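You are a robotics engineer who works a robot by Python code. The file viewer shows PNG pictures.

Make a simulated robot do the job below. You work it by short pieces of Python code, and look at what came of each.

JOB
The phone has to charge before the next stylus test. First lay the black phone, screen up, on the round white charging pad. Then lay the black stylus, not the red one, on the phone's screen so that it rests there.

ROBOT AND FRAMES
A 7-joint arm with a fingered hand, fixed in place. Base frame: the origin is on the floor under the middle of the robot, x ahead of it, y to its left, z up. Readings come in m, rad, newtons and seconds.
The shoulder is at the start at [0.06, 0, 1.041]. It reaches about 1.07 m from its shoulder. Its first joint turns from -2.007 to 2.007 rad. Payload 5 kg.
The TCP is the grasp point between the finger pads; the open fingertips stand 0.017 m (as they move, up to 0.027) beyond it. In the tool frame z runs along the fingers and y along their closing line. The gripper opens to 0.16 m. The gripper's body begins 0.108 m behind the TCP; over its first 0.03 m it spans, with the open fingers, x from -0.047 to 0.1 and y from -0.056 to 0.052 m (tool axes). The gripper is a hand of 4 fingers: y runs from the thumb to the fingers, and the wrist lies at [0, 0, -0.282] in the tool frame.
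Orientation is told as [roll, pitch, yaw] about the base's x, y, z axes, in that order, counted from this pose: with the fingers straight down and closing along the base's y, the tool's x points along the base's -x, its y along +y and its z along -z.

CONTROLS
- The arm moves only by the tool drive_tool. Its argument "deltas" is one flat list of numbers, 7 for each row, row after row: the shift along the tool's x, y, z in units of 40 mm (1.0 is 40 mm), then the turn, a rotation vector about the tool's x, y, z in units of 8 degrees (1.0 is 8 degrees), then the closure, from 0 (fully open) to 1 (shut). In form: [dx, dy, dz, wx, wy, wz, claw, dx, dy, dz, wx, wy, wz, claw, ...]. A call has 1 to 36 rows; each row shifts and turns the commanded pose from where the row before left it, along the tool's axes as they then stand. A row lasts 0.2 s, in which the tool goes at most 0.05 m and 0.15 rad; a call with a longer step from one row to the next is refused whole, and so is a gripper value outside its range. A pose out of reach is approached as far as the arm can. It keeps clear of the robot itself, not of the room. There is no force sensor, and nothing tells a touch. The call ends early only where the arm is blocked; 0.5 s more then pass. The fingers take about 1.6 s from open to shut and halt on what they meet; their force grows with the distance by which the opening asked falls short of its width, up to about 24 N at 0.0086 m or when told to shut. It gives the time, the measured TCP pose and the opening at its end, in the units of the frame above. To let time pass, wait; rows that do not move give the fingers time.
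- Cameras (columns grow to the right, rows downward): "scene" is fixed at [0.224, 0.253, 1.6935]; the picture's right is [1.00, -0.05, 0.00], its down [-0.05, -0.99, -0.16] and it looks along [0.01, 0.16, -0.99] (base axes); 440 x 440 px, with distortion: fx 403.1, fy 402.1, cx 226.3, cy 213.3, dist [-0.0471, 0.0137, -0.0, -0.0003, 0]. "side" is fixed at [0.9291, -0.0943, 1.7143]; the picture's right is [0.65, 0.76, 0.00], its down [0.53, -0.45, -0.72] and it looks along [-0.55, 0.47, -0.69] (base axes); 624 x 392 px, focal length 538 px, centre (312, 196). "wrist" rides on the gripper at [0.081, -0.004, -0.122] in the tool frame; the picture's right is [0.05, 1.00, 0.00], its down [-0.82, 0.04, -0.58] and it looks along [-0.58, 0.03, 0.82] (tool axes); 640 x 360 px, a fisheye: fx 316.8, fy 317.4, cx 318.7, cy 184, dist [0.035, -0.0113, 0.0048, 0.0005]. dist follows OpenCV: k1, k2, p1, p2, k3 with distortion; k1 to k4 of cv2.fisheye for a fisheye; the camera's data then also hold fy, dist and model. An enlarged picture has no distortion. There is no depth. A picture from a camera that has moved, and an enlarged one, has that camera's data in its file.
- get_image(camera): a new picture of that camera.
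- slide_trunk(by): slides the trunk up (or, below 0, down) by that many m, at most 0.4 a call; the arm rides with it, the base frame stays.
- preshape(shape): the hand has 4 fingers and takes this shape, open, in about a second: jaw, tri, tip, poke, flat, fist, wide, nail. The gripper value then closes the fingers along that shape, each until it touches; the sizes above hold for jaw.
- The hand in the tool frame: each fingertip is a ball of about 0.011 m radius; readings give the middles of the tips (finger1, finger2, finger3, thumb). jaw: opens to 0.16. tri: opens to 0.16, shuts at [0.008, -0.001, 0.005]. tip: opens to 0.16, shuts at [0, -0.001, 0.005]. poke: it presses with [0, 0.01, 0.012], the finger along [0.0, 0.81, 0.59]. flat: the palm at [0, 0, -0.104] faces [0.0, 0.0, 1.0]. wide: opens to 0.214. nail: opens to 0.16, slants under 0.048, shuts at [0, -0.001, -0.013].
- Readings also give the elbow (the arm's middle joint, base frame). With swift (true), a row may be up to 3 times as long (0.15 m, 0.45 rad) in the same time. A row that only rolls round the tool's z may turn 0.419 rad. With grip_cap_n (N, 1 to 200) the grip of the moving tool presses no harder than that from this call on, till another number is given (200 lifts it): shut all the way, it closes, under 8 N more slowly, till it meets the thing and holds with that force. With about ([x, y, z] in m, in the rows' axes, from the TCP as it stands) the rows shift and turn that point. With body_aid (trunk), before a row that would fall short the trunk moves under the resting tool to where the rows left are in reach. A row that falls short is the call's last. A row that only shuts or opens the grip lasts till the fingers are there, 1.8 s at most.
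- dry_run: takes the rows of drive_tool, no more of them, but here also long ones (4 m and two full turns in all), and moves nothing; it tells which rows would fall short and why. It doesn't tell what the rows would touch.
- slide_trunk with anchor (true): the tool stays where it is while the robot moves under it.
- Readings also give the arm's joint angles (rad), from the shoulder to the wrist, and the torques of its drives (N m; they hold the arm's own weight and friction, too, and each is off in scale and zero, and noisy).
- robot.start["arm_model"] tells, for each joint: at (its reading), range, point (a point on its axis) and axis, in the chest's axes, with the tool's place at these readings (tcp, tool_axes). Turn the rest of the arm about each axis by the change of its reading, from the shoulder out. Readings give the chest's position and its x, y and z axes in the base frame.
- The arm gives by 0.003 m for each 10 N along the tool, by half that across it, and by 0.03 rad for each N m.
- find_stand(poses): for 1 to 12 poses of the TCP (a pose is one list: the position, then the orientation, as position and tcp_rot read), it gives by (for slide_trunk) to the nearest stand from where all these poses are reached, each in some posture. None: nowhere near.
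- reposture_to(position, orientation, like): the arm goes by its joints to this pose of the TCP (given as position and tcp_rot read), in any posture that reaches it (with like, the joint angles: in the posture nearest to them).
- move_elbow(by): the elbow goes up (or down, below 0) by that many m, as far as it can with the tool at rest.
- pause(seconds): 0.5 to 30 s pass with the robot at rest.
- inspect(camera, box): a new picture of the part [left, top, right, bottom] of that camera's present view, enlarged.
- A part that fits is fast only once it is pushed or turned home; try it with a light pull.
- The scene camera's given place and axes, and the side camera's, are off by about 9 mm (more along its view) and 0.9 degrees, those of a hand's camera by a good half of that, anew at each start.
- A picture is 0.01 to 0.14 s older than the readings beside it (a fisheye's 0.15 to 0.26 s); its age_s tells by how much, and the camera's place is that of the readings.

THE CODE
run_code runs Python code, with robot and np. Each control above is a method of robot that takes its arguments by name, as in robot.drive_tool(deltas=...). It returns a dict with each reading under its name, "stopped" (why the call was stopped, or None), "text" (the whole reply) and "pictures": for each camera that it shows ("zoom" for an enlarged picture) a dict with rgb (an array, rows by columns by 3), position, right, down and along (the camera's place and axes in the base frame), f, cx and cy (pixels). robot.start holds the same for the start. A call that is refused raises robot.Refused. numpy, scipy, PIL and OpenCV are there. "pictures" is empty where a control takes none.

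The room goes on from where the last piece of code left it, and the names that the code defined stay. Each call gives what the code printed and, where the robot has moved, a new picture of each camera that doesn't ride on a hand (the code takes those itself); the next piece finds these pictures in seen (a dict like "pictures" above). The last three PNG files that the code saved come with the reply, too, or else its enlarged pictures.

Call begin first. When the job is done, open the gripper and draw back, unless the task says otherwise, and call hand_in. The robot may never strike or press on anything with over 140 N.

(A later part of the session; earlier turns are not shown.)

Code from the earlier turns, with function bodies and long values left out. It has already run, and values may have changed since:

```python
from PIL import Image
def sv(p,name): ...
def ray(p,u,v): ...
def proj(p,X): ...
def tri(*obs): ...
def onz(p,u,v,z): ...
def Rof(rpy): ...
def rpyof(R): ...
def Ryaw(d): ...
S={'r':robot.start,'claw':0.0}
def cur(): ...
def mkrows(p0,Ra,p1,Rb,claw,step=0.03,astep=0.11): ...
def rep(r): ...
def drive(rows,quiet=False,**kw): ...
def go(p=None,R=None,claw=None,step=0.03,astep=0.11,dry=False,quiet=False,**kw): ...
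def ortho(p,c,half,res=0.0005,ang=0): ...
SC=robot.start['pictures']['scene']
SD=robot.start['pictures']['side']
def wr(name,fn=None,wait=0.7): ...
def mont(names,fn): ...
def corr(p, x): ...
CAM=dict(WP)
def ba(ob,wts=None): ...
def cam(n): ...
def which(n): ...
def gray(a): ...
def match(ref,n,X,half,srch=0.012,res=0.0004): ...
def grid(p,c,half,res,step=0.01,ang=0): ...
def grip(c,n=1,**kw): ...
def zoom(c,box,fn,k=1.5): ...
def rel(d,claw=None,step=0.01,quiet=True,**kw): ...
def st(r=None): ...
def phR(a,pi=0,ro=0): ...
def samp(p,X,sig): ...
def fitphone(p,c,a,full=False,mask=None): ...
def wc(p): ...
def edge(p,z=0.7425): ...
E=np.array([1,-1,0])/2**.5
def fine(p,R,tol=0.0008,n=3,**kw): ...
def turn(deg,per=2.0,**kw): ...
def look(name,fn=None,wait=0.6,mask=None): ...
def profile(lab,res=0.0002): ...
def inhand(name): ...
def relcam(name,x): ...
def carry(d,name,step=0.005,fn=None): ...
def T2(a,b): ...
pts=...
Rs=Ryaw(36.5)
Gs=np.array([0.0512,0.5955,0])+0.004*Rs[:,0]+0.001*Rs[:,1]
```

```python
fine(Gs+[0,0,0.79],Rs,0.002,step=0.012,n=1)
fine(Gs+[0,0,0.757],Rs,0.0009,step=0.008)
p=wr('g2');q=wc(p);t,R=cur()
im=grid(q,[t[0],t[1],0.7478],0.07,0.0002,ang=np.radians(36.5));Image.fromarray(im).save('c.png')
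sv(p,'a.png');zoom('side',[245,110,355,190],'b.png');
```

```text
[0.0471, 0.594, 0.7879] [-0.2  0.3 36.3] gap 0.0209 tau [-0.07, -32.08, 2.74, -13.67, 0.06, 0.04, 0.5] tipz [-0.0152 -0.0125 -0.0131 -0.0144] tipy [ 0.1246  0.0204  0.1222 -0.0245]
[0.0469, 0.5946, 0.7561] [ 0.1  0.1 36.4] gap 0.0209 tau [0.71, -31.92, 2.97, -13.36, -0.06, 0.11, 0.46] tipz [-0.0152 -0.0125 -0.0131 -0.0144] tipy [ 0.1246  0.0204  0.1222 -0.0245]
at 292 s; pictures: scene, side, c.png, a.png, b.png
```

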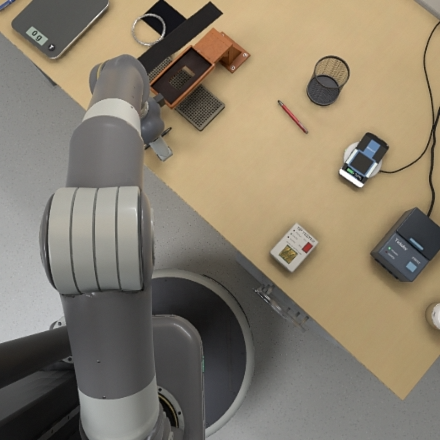

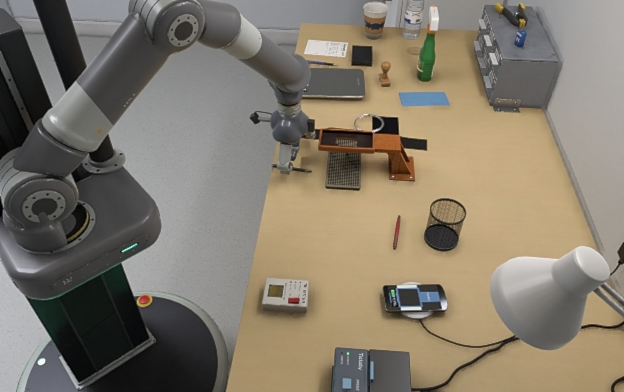

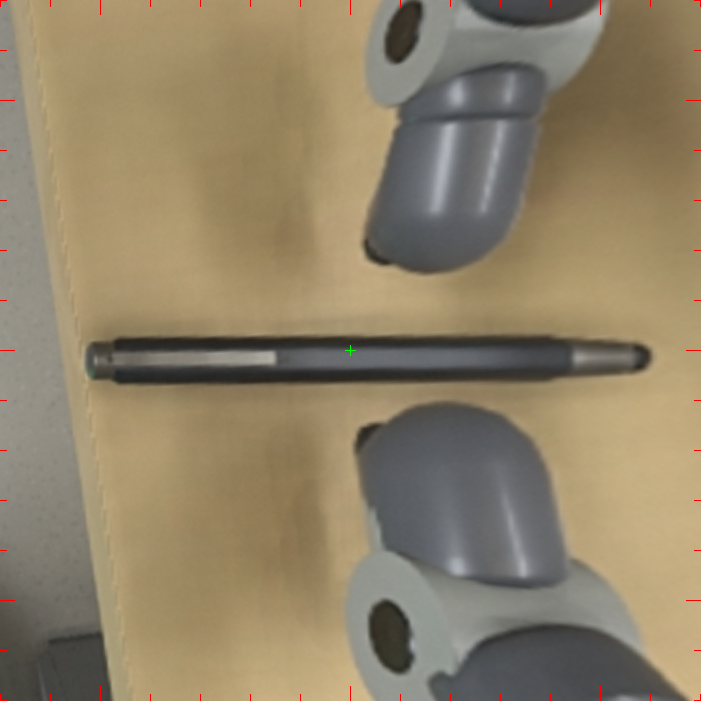

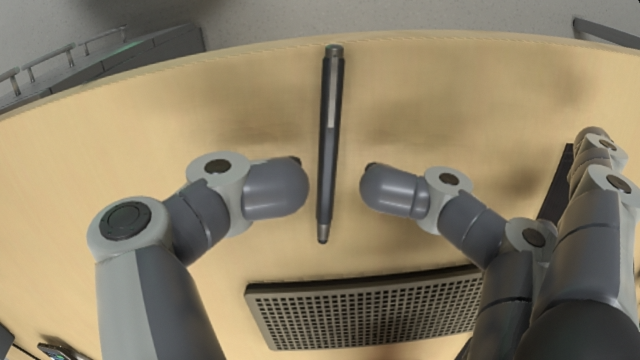

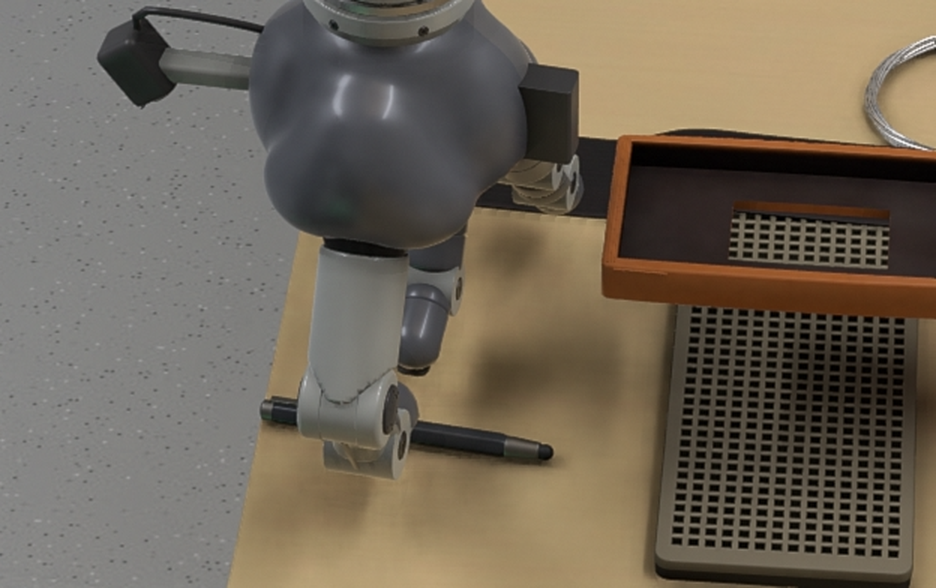

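```python
t,R=cur();Gs=np.array([t[0],t[1],0])-0.0018*R[:,1];Gs[2]=0
rel(-0.0018*R[:,1]+[0,0,0.743-t[2]],step=0.004);S['r']=robot.pause(seconds=0.5);st()
t2=S['r']['joint torques'][1]
for i in range(7):
    rel([0,0,-0.0012]);S['r']=robot.pause(seconds=0.5);st()
    if S['r']['joint torques'][1]>t2+1.5: break
p=wr('g3','a.png',0);zoom('side',[255,135,335,185],'b.png');
```

```text
[0.0468, 0.5934, 0.7433] [ 0.1  0.1 36.4] gap 0.0209 tau [0.12, -33.21, 3.15, -12.79, 0.07, -0.04, 0.48] tipz [-0.0152 -0.0125 -0.0131 -0.0144] tipy [ 0.1246  0.0204  0.1222 -0.0245]
[0.0473, 0.5936, 0.7425] [ 0.1  0.1 36.4] gap 0.0209 tau [-0.1, -32.83, 3.25, -12.68, 0.1, 0.01, 0.5] tipz [-0.0152 -0.0125 -0.0131 -0.0144] tipy [ 0.1246  0.0204  0.1222 -0.0245]
[0.0467, 0.5926, 0.7409] [ 0.1  0.1 36.4] gap 0.0209 tau [0.25, -32.98, 3.22, -12.69, 0.04, 0.02, 0.42] tipz [-0.0152 -0.0125 -0.0131 -0.0144] tipy [ 0.1246  0.0204  0.1222 -0.0245]
[0.0467, 0.5929, 0.7407] [ 0.1  0.1 36.4] gap 0.0209 tau [0.06, -32.64, 3.43, -12.43, 0.07, 0.01, 0.52] tipz [-0.0152 -0.0125 -0.0131 -0.0144] tipy [ 0.1246  0.0204  0.1222 -0.0245]
[0.0482, 0.5928, 0.7399] [ 0.1  0.1 36.4] gap 0.0209 tau [0.21, -32.59, 3.06, -12.62, 0.06, -0.01, 0.52] tipz [-0.0152 -0.0125 -0.0131 -0.0144] tipy [ 0.1246  0.0204  0.1222 -0.0245]
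[0.0474, 0.5917, 0.7386] [ 0.1  0.1 36.4] gap 0.0209 tau [-0.01, -31.92, 3.1, -12.66, 0.01, -0.08, 0.52] tipz [-0.0152 -0.0125 -0.0131 -0.015 ] tipy [ 0.1246  0.0204  0.1222 -0.0229]
[0.0477, 0.5916, 0.7387] [ 0.1  0.1 36.4] gap 0.0211 tau [-0.23, -30.58, 3.23, -12.46, 0.06, -0.42, 0.46] tipz [-0.0152 -0.0116 -0.0131 -0.015 ] tipy [ 0.1246  0.0214  0.1222 -0.0229]
at 299 s; pictures: scene, side, a.png, b.png
```

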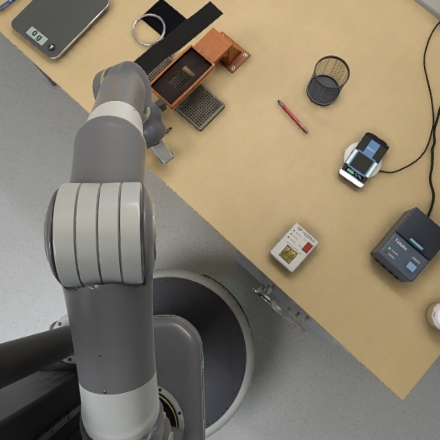

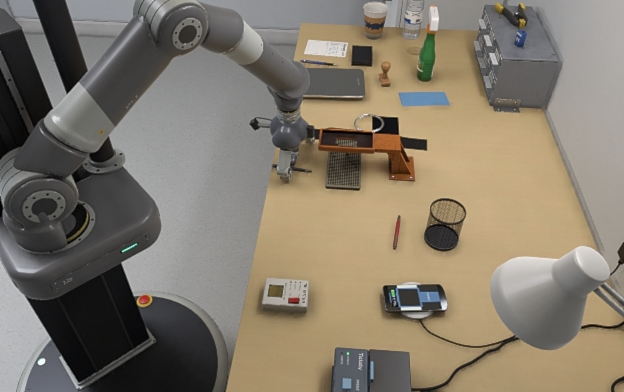

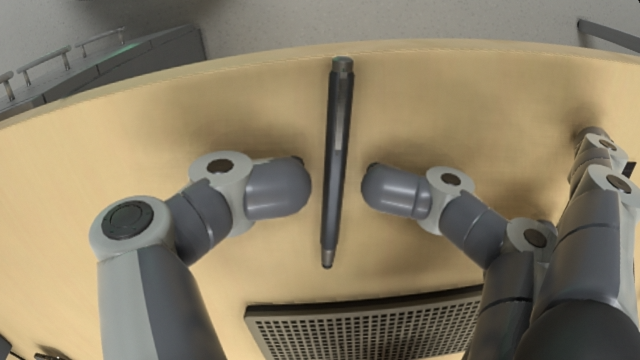

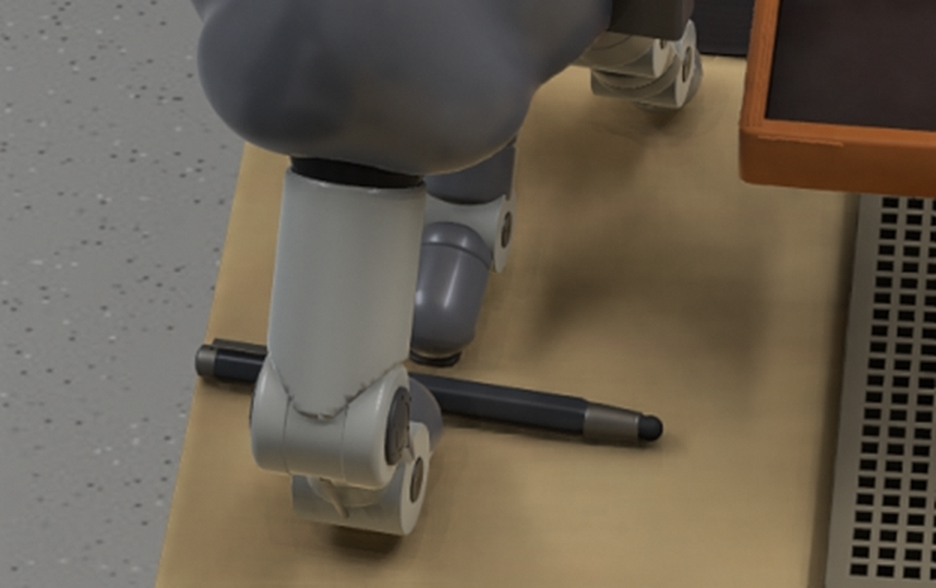

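```python
grip(1.0,grip_cap_n=5);S['r']=robot.pause(seconds=0.7);st()
p=wr('g4','c.png',0)
rel([0,0,0.008],step=0.004);p=wr('g5','a.png',0.7);st();zoom('side',[255,135,335,185],'b.png');
```

```text
[0.0477, 0.594, 0.7391] [ 0.2  0.1 36.6] gap 0.0039 tau [1.05, -29.98, 2.7, -9.91, -0.05, 0.86, 0.56] tipz [-0.0107 -0.0121 -0.0096 -0.0155] tipy [ 0.1198  0.0102  0.1184 -0.0145]
[0.0467, 0.5939, 0.7482] [ 0.9  0.2 36.4] gap 0.0015 tau [0.54, -28.68, 1.81, -9.23, -0.35, 0.94, 0.49] tipz [-0.0002 -0.0126 -0.0003 -0.0139] tipy [ 0.1041  0.0103  0.1052 -0.0151]
at 302 s; pictures: scene, side, c.png, a.png, b.png
```

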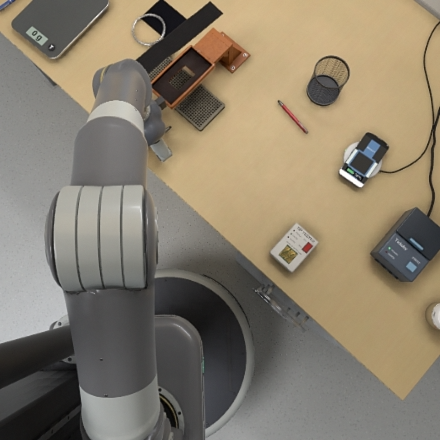

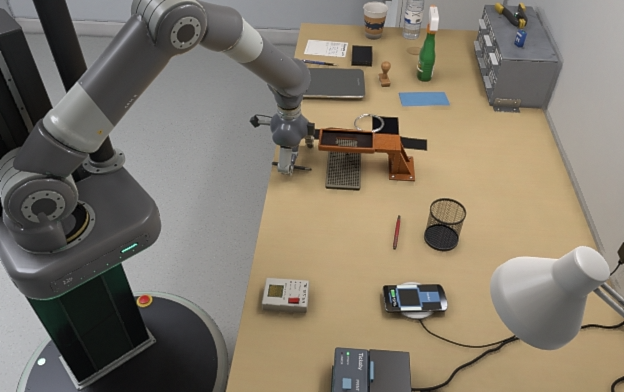

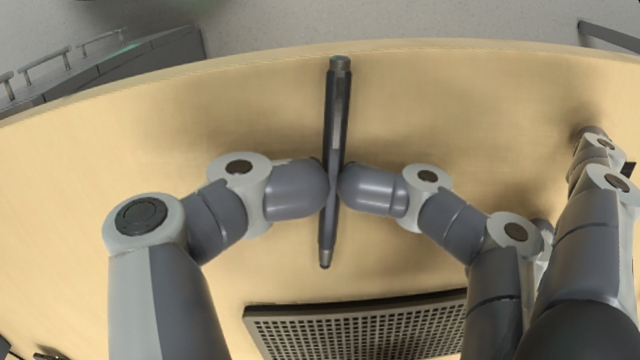

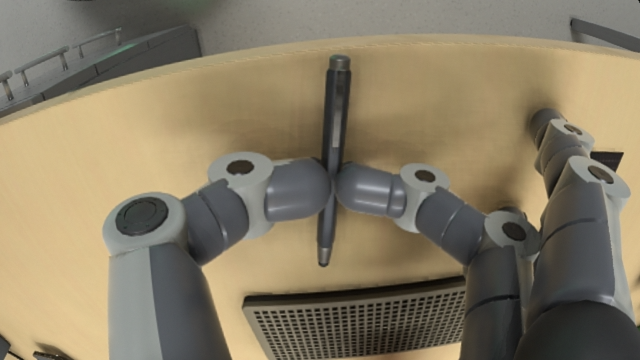

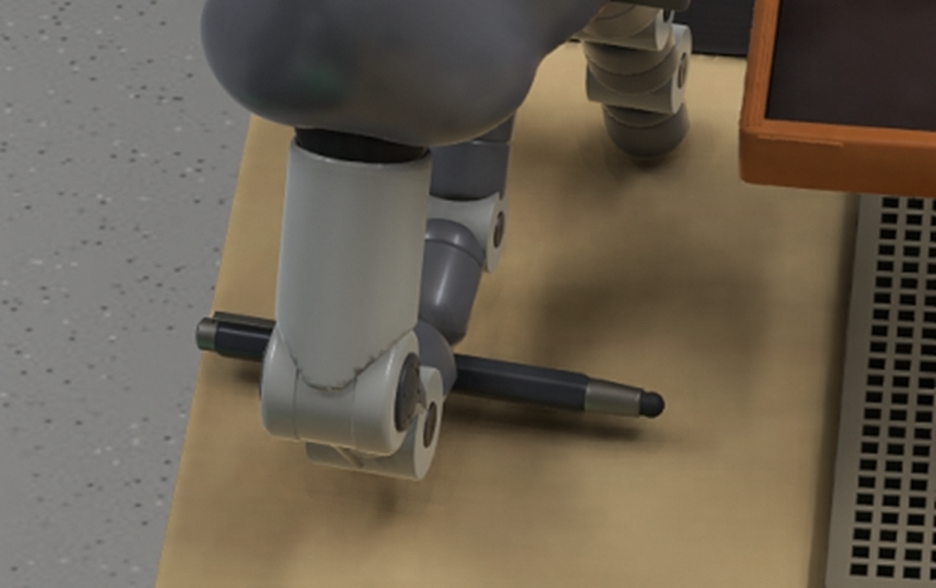

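```python
rel([0,0,0.018],step=0.005);p=wr('g6','c.png',0.6);st()
rel(E*0.13+[0,0,0.003],step=0.008);p=wr('g7','a.png',0.6);st();zoom('side',[250,150,340,215],'b.png');
```

```text
[0.0476, 0.5924, 0.7637] [-0.3  0.3 36.4] gap 0.0015 tau [-0.01, -32.22, 3.42, -13.38, 0.05, 0.0, 0.46] tipz [ 0.0021 -0.0126  0.0029 -0.0139] tipy [ 0.0996  0.0103  0.1007 -0.0151]
[0.1404, 0.4998, 0.7653] [-0.2  0.3 36.4] gap 0.0015 tau [-0.29, -27.27, 2.56, -11.69, 0.09, 0.01, 0.46] tipz [ 0.0021 -0.0126  0.0029 -0.013 ] tipy [ 0.0996  0.0103  0.1007 -0.0134]
at 309 s; pictures: scene, side, c.png, a.png, b.png
```

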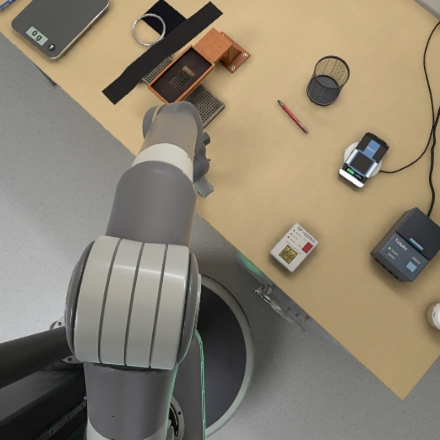

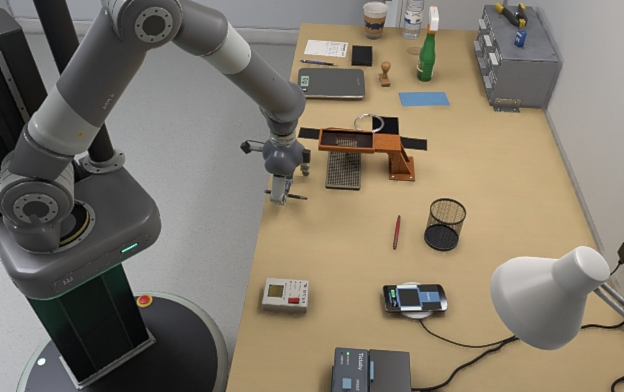

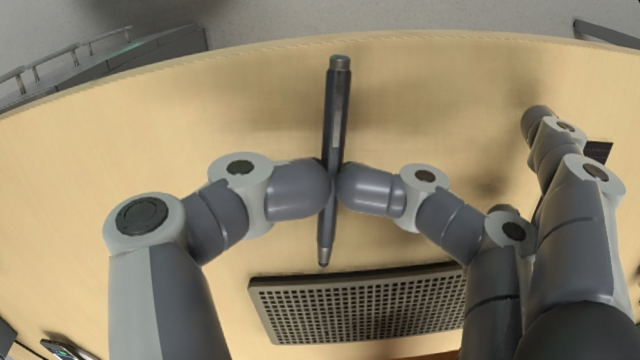

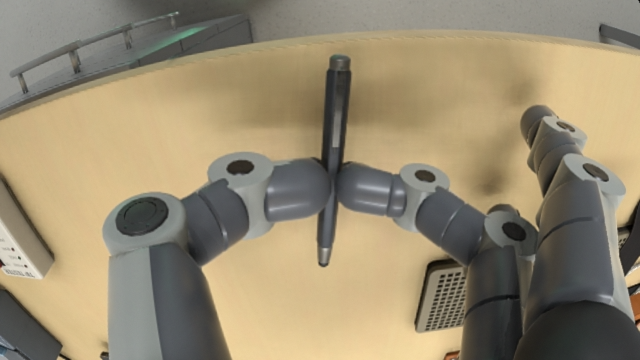

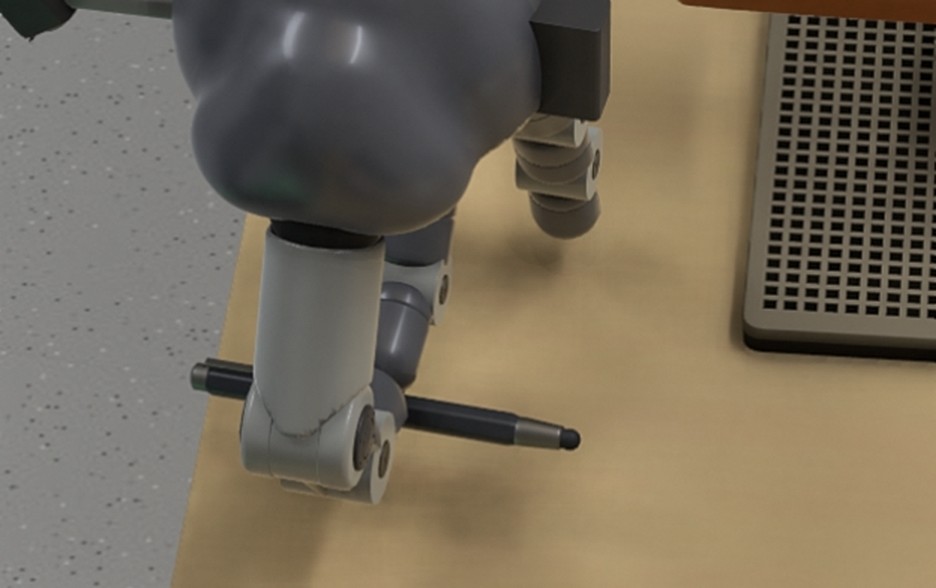

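```python
Rf=Ryaw(51.1)
go([0.25,0.48,0.772],Ryaw(44),step=0.008,astep=0.02,quiet=True)
go([0.42,0.48,0.777],Rf,step=0.008,astep=0.02,quiet=True)
p=wr('g8','c.png',0.6);st()
Gf=np.array([0.5577,0.5247,0])+0.004*Rf[:,0]+0.001*Rf[:,1]
fine(Gf+[0,0,0.776],Rf,0.001,step=0.007,n=2)
p=wr('g9','a.png',0.3);zoom('side',[365,260,465,330],'b.png');
```

```text
[0.4209, 0.4792, 0.7761] [-0.2 -0.2 51. ] gap 0.0015 tau [-0.06, -33.03, 3.58, -12.97, 0.08, 0.06, 0.51] tipz [ 0.0021 -0.0126  0.0029 -0.013 ] tipy [ 0.0996  0.0103  0.1007 -0.0134]
[0.5545, 0.5221, 0.7772] [ 0.2  0.2 51.2] gap 0.0015 tau [-0.27, -39.28, 3.42, -15.34, 0.12, 0.19, 0.42] tipz [ 0.0021 -0.0126  0.0029 -0.013 ] tipy [ 0.0996  0.0103  0.1007 -0.0134]
Traceback (most recent call last):
  File "code51", line 8, in <module>
    p=wr('g9','a.png',0.3);zoom('side',[365,260,465,330],'b.png');
  File "code9", line 3, in wr
    if wait: S['r']=robot.pause(seconds=wait)
                    ~~~~~~~~~~~^^^^^^^^^^^^^^
Refused: 0.3 is not a number from 0.5 to 30
at 323 s; pictures: scene, side, c.png
```

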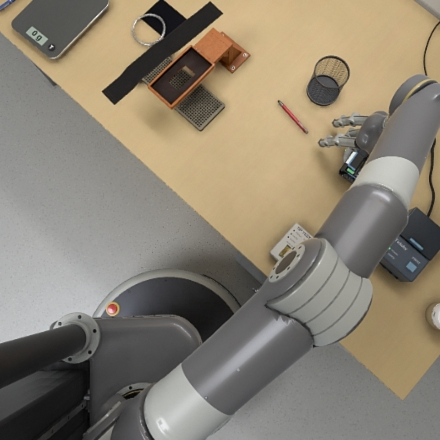

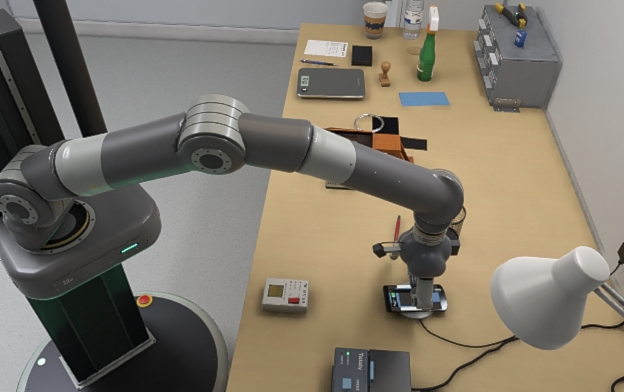

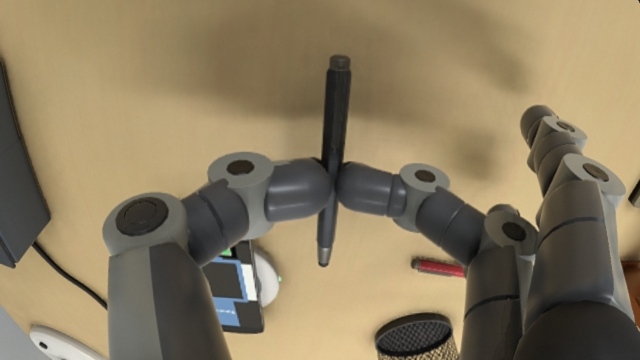

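```python
p=wr('g9','c.png',0.5)
rel([0,0,0.765-cur()[0][2]],step=0.003);S['r']=robot.pause(seconds=0.5);st()
def rodpos(p):
    g=np.asarray(p['rgb']).astype(float).sum(2);return g[50:80,322:358]
t2=S['r']['joint torques'][1]
for i in range(5):
    rel([0,0,-0.001]);S['r']=robot.pause(seconds=0.5);st()
    if S['r']['joint torques'][1]>t2+1.3 or cur()[0][2]<0.7608: break
p=wr('g10','a.png',0);zoom('side',[370,268,460,325],'b.png');
```

```text
[0.5559, 0.5237, 0.7628] [ 0.2  0.3 51.2] gap 0.0015 tau [-0.29, -39.66, 3.22, -15.48, 0.09, 0.17, 0.48] tipz [ 0.0021 -0.0126  0.0029 -0.013 ] tipy [ 0.0996  0.0103  0.1007 -0.0134]
[0.5553, 0.5227, 0.764] [ 0.2  0.3 51.2] gap 0.0015 tau [0.25, -39.67, 3.15, -15.29, 0.1, 0.17, 0.45] tipz [ 0.0021 -0.0126  0.0029 -0.013 ] tipy [ 0.0996  0.0103  0.1007 -0.0134]
[0.5564, 0.5239, 0.7626] [ 0.2  0.3 51.2] gap 0.0015 tau [0.45, -39.84, 3.22, -15.31, 0.11, 0.2, 0.44] tipz [ 0.0021 -0.0126  0.0029 -0.013 ] tipy [ 0.0996  0.0103  0.1007 -0.0134]
[0.5553, 0.5216, 0.7611] [ 0.2  0.3 51.2] gap 0.0015 tau [0.04, -39.62, 3.35, -15.21, 0.09, 0.2, 0.45] tipz [ 0.0021 -0.0126  0.0029 -0.013 ] tipy [ 0.0996  0.0103  0.1007 -0.0134]
[0.556, 0.5235, 0.7591] [ 0.2  0.3 51.2] gap 0.0015 tau [0.09, -39.65, 3.03, -15.1, 0.13, 0.21, 0.51] tipz [ 0.0021 -0.0126  0.0029 -0.013 ] tipy [ 0.0996  0.0103  0.1007 -0.0134]
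at 329 s; pictures: scene, side, c.png, a.png, b.png
```

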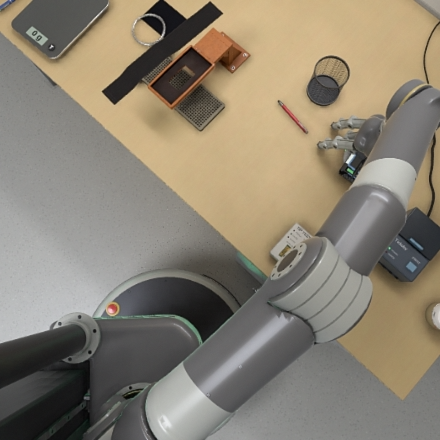

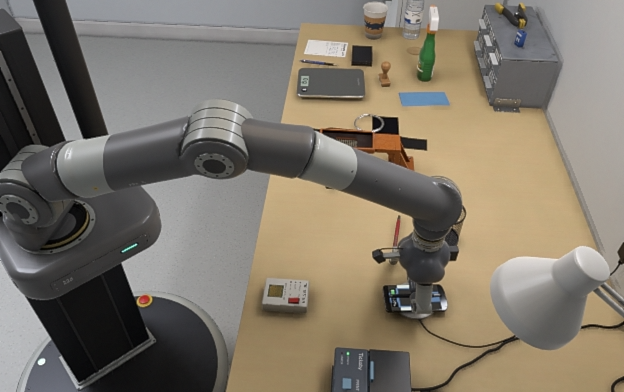

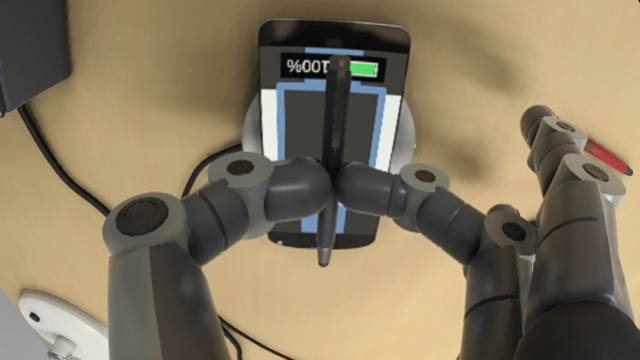

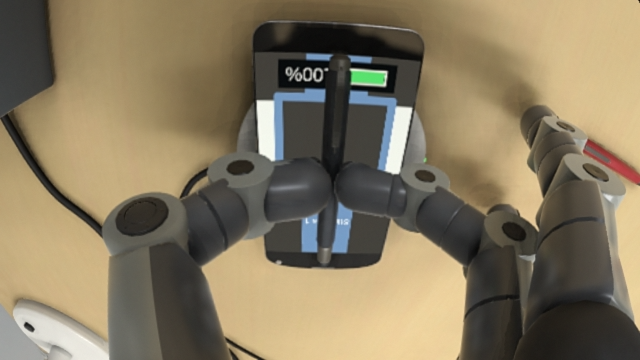

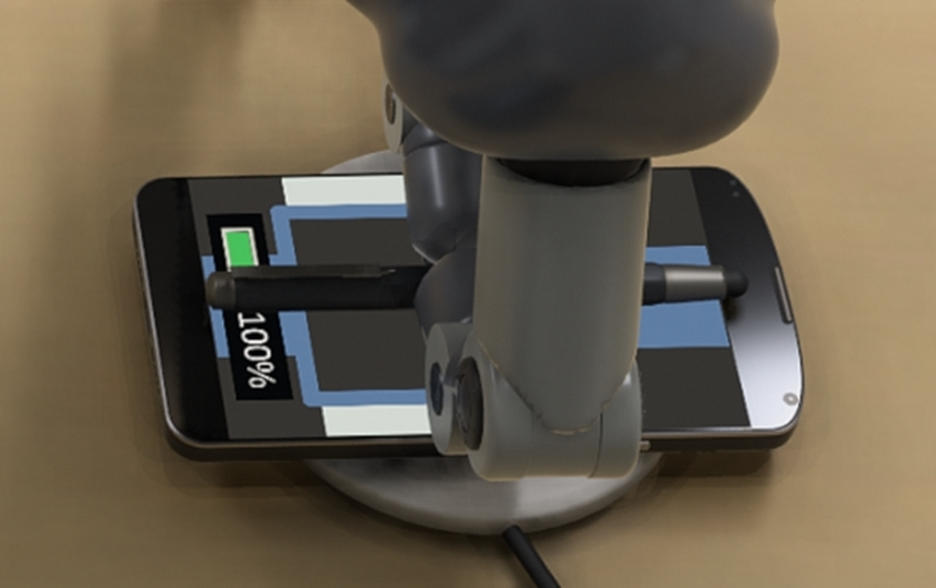

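```python
rel(0.002*Rf[:,0]);S['r']=robot.pause(seconds=0.5);st()
for i in range(4):
    rel([0,0,-0.0007]);S['r']=robot.pause(seconds=0.5);st()
    if S['r']['joint torques'][1]>-38.8: break
p=wr('g11','a.png',0);zoom('side',[370,268,460,325],'b.png');
```

```text
[0.5554, 0.5211, 0.761] [ 0.2  0.3 51.2] gap 0.0015 tau [0.1, -39.23, 3.31, -15.53, 0.12, 0.19, 0.46] tipz [ 0.0021 -0.0126  0.0029 -0.013 ] tipy [ 0.0996  0.0103  0.1007 -0.0134]
[0.5536, 0.5205, 0.7592] [ 0.2  0.3 51.2] gap 0.0015 tau [0.02, -39.41, 3.26, -14.92, 0.14, 0.16, 0.43] tipz [ 0.0021 -0.0126  0.0029 -0.013 ] tipy [ 0.0996  0.0103  0.1007 -0.0134]
[0.5537, 0.5207, 0.7591] [ 0.2  0.2 51.2] gap 0.0015 tau [-0.16, -38.92, 3.33, -14.86, 0.11, 0.11, 0.5] tipz [ 0.0021 -0.0126  0.0029 -0.013 ] tipy [ 0.0996  0.0103  0.1007 -0.0134]
[0.5538, 0.5209, 0.7587] [ 0.2  0.2 51.2] gap 0.0019 tau [-0.09, -37.24, 3.06, -14.23, 0.14, 0.01, 0.52] tipz [ 0.0021 -0.0126  0.0029 -0.013 ] tipy [ 0.0996  0.0103  0.1007 -0.0134]
at 333 s; pictures: scene, side, a.png, b.png
```

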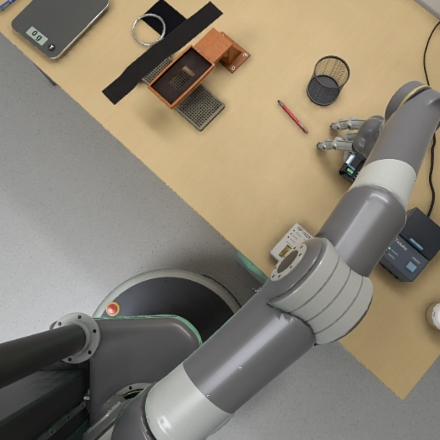

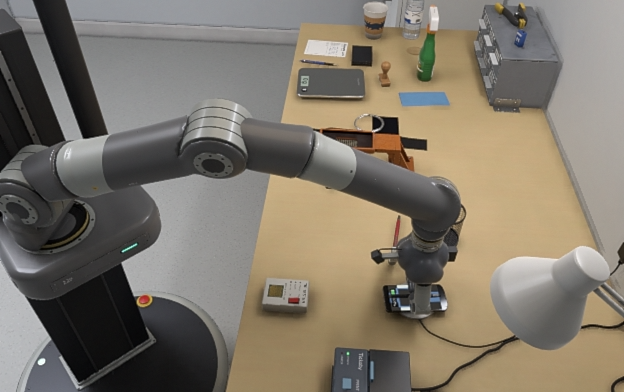

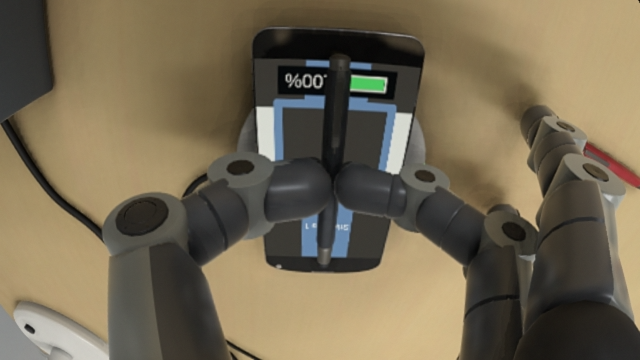

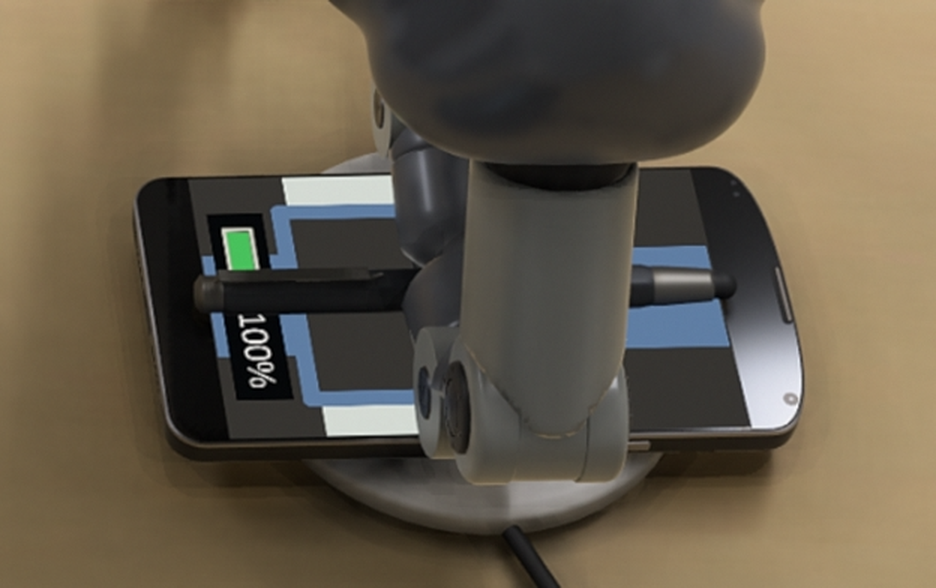

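```python
rel([0,0,0.0007]);S['r']=robot.pause(seconds=0.5);st()
drive([[0,0,0,0,0,0,c] for c in (0.97,0.95,0.93,0.91,0.89,0.87,0.85,0.83)],True)
p=wr('g12','c.png',1.0);st()
rel([0,0,0.02],step=0.004);p=wr('g13','a.png',0.7);st();zoom('side',[370,268,460,325],'b.png');
```

```text
[0.5549, 0.5218, 0.7593] [ 0.2  0.2 51.2] gap 0.0019 tau [-0.22, -38.52, 3.01, -14.91, 0.16, 0.07, 0.47] tipz [ 0.0021 -0.0126  0.0029 -0.013 ] tipy [ 0.0996  0.0103  0.1007 -0.0134]
[0.555, 0.5218, 0.7589] [ 0.2  0.3 51.2] gap 0.0255 tau [-0.06, -39.44, 3.25, -15.25, 0.14, 0.16, 0.46] tipz [-0.0151 -0.0124 -0.0149 -0.0144] tipy [ 0.1241  0.0237  0.1246 -0.0262]
[0.5541, 0.5212, 0.7783] [ 0.2  0.3 51.2] gap 0.0255 tau [0.01, -39.17, 3.15, -15.29, 0.15, 0.16, 0.48] tipz [-0.0151 -0.0124 -0.0149 -0.0144] tipy [ 0.1241  0.0237  0.1246 -0.0262]
at 341 s; pictures: scene, side, c.png, a.png, b.png
```

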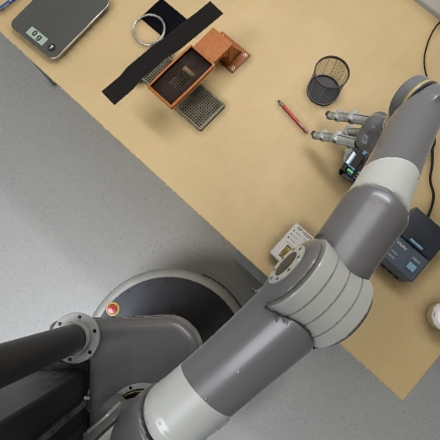

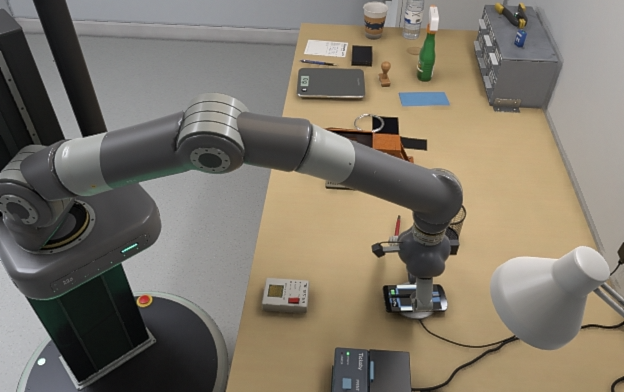

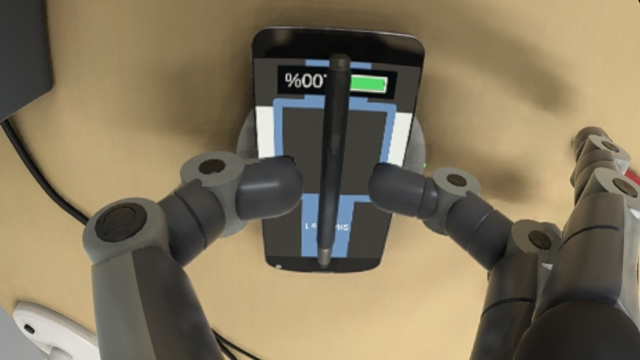

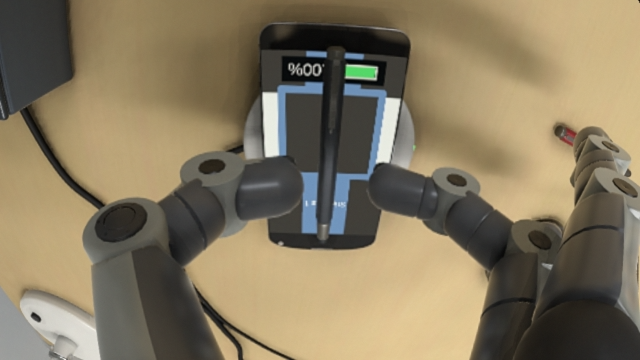

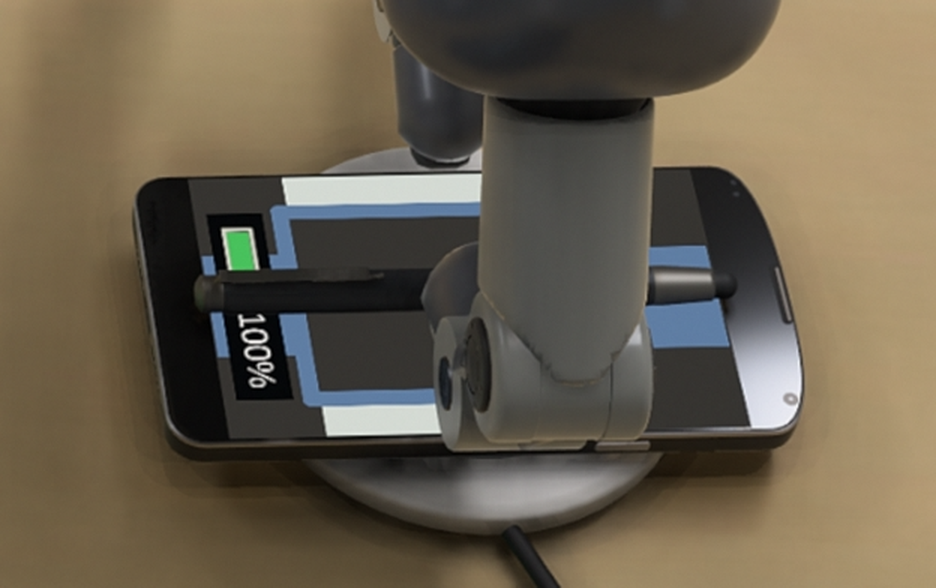

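```python
rel([0,0,0.06],step=0.012);go([0.48,0.48,0.96],Rf,quiet=True)
go([0.2,0.47,1.0],Ryaw(20),quiet=True)
S['r']=robot.preshape(shape='jaw');S['claw']=0
go([-0.039,0.5347,0.994],Ryaw(0),claw=0)
S['r']=robot.pause(seconds=5);rep(S['r'])
z1=zoom('scene',[325,120,405,200],'a.png');zoom('side',[370,268,460,325],'b.png')
s1=robot.get_image(camera='scene')['pictures']['scene']['rgb'];d1=robot.get_image(camera='side')['pictures']['side']['rgb']
df=lambda a,b:np.clip(np.abs(a.astype(int)-b.astype(int))*3,0,255).astype(np.uint8)
A_=df(s1,SC['rgb']);B_=df(d1,SD['rgb']);o=np.zeros((440,440+624,3),np.uint8);o[:,:440]=A_;o[:392,440:]=B_
Image.fromarray(o).save('c.png')
```

```text
t 349.5 pos [-0.0362, 0.5375, 0.9974] rot [-0.2  0.1 -0.4] gap 0.1594 stop None 
  q [-1.396, 0.372, 0.445, 1.616, -0.571, 1.414, -0.091] tau [0.05, -24.88, 2.6, -16.23, -0.03, 0.05, 0.48] elb [0.0748, 0.1722, 1.388]
t 354.5 pos [-0.0364, 0.5379, 0.9973] rot [-0.2  0.1 -0.4] gap 0.1594 stop None 
  q [-1.396, 0.372, 0.445, 1.616, -0.571, 1.414, -0.091] tau [0.33, -25.04, 2.86, -16.04, 0.01, -0.01, 0.49] elb [0.0748, 0.1722, 1.388]
at 354 s; pictures: scene, side, a.png, b.png, c.png
```

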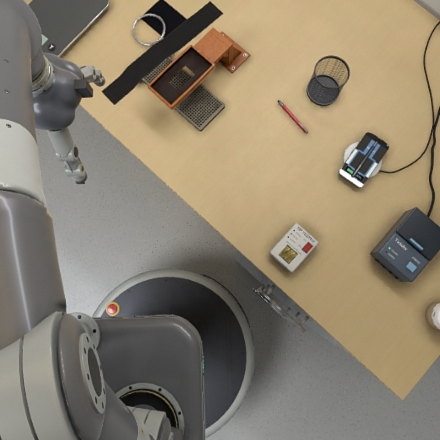

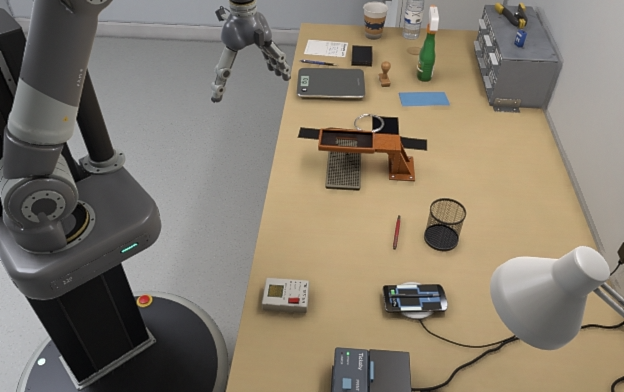

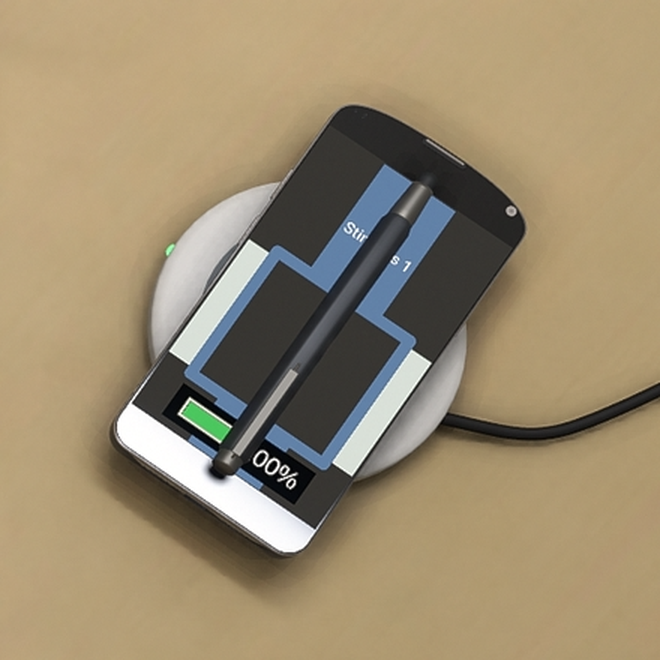

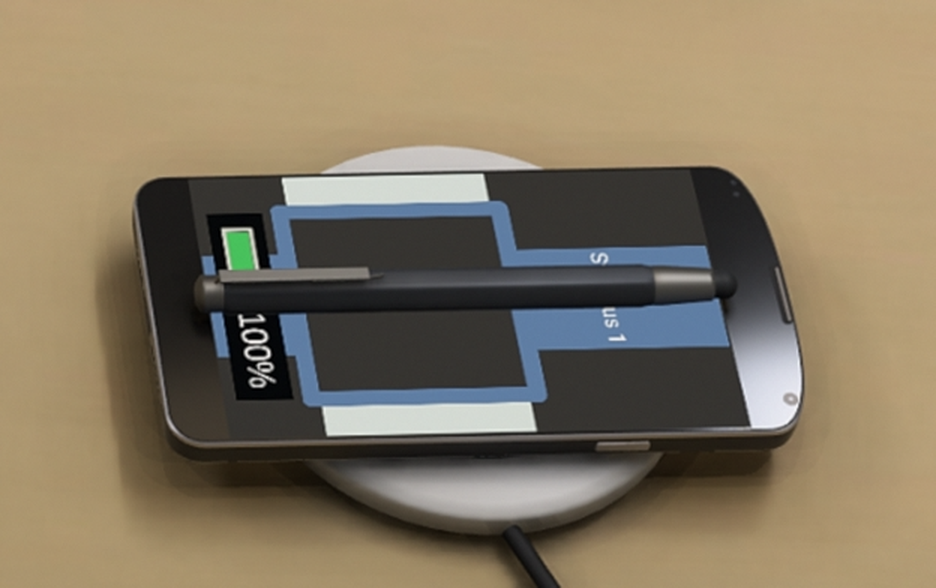

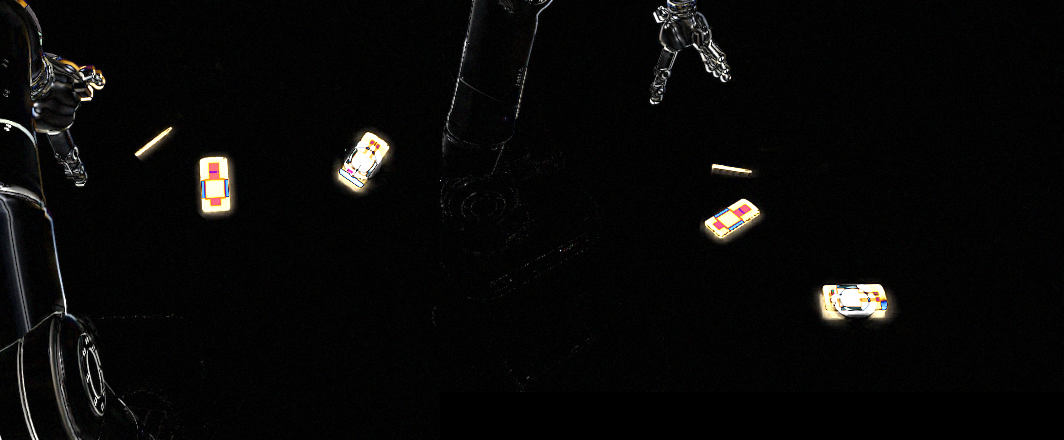

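Request:
hand_in()

```text
Handed in.
```

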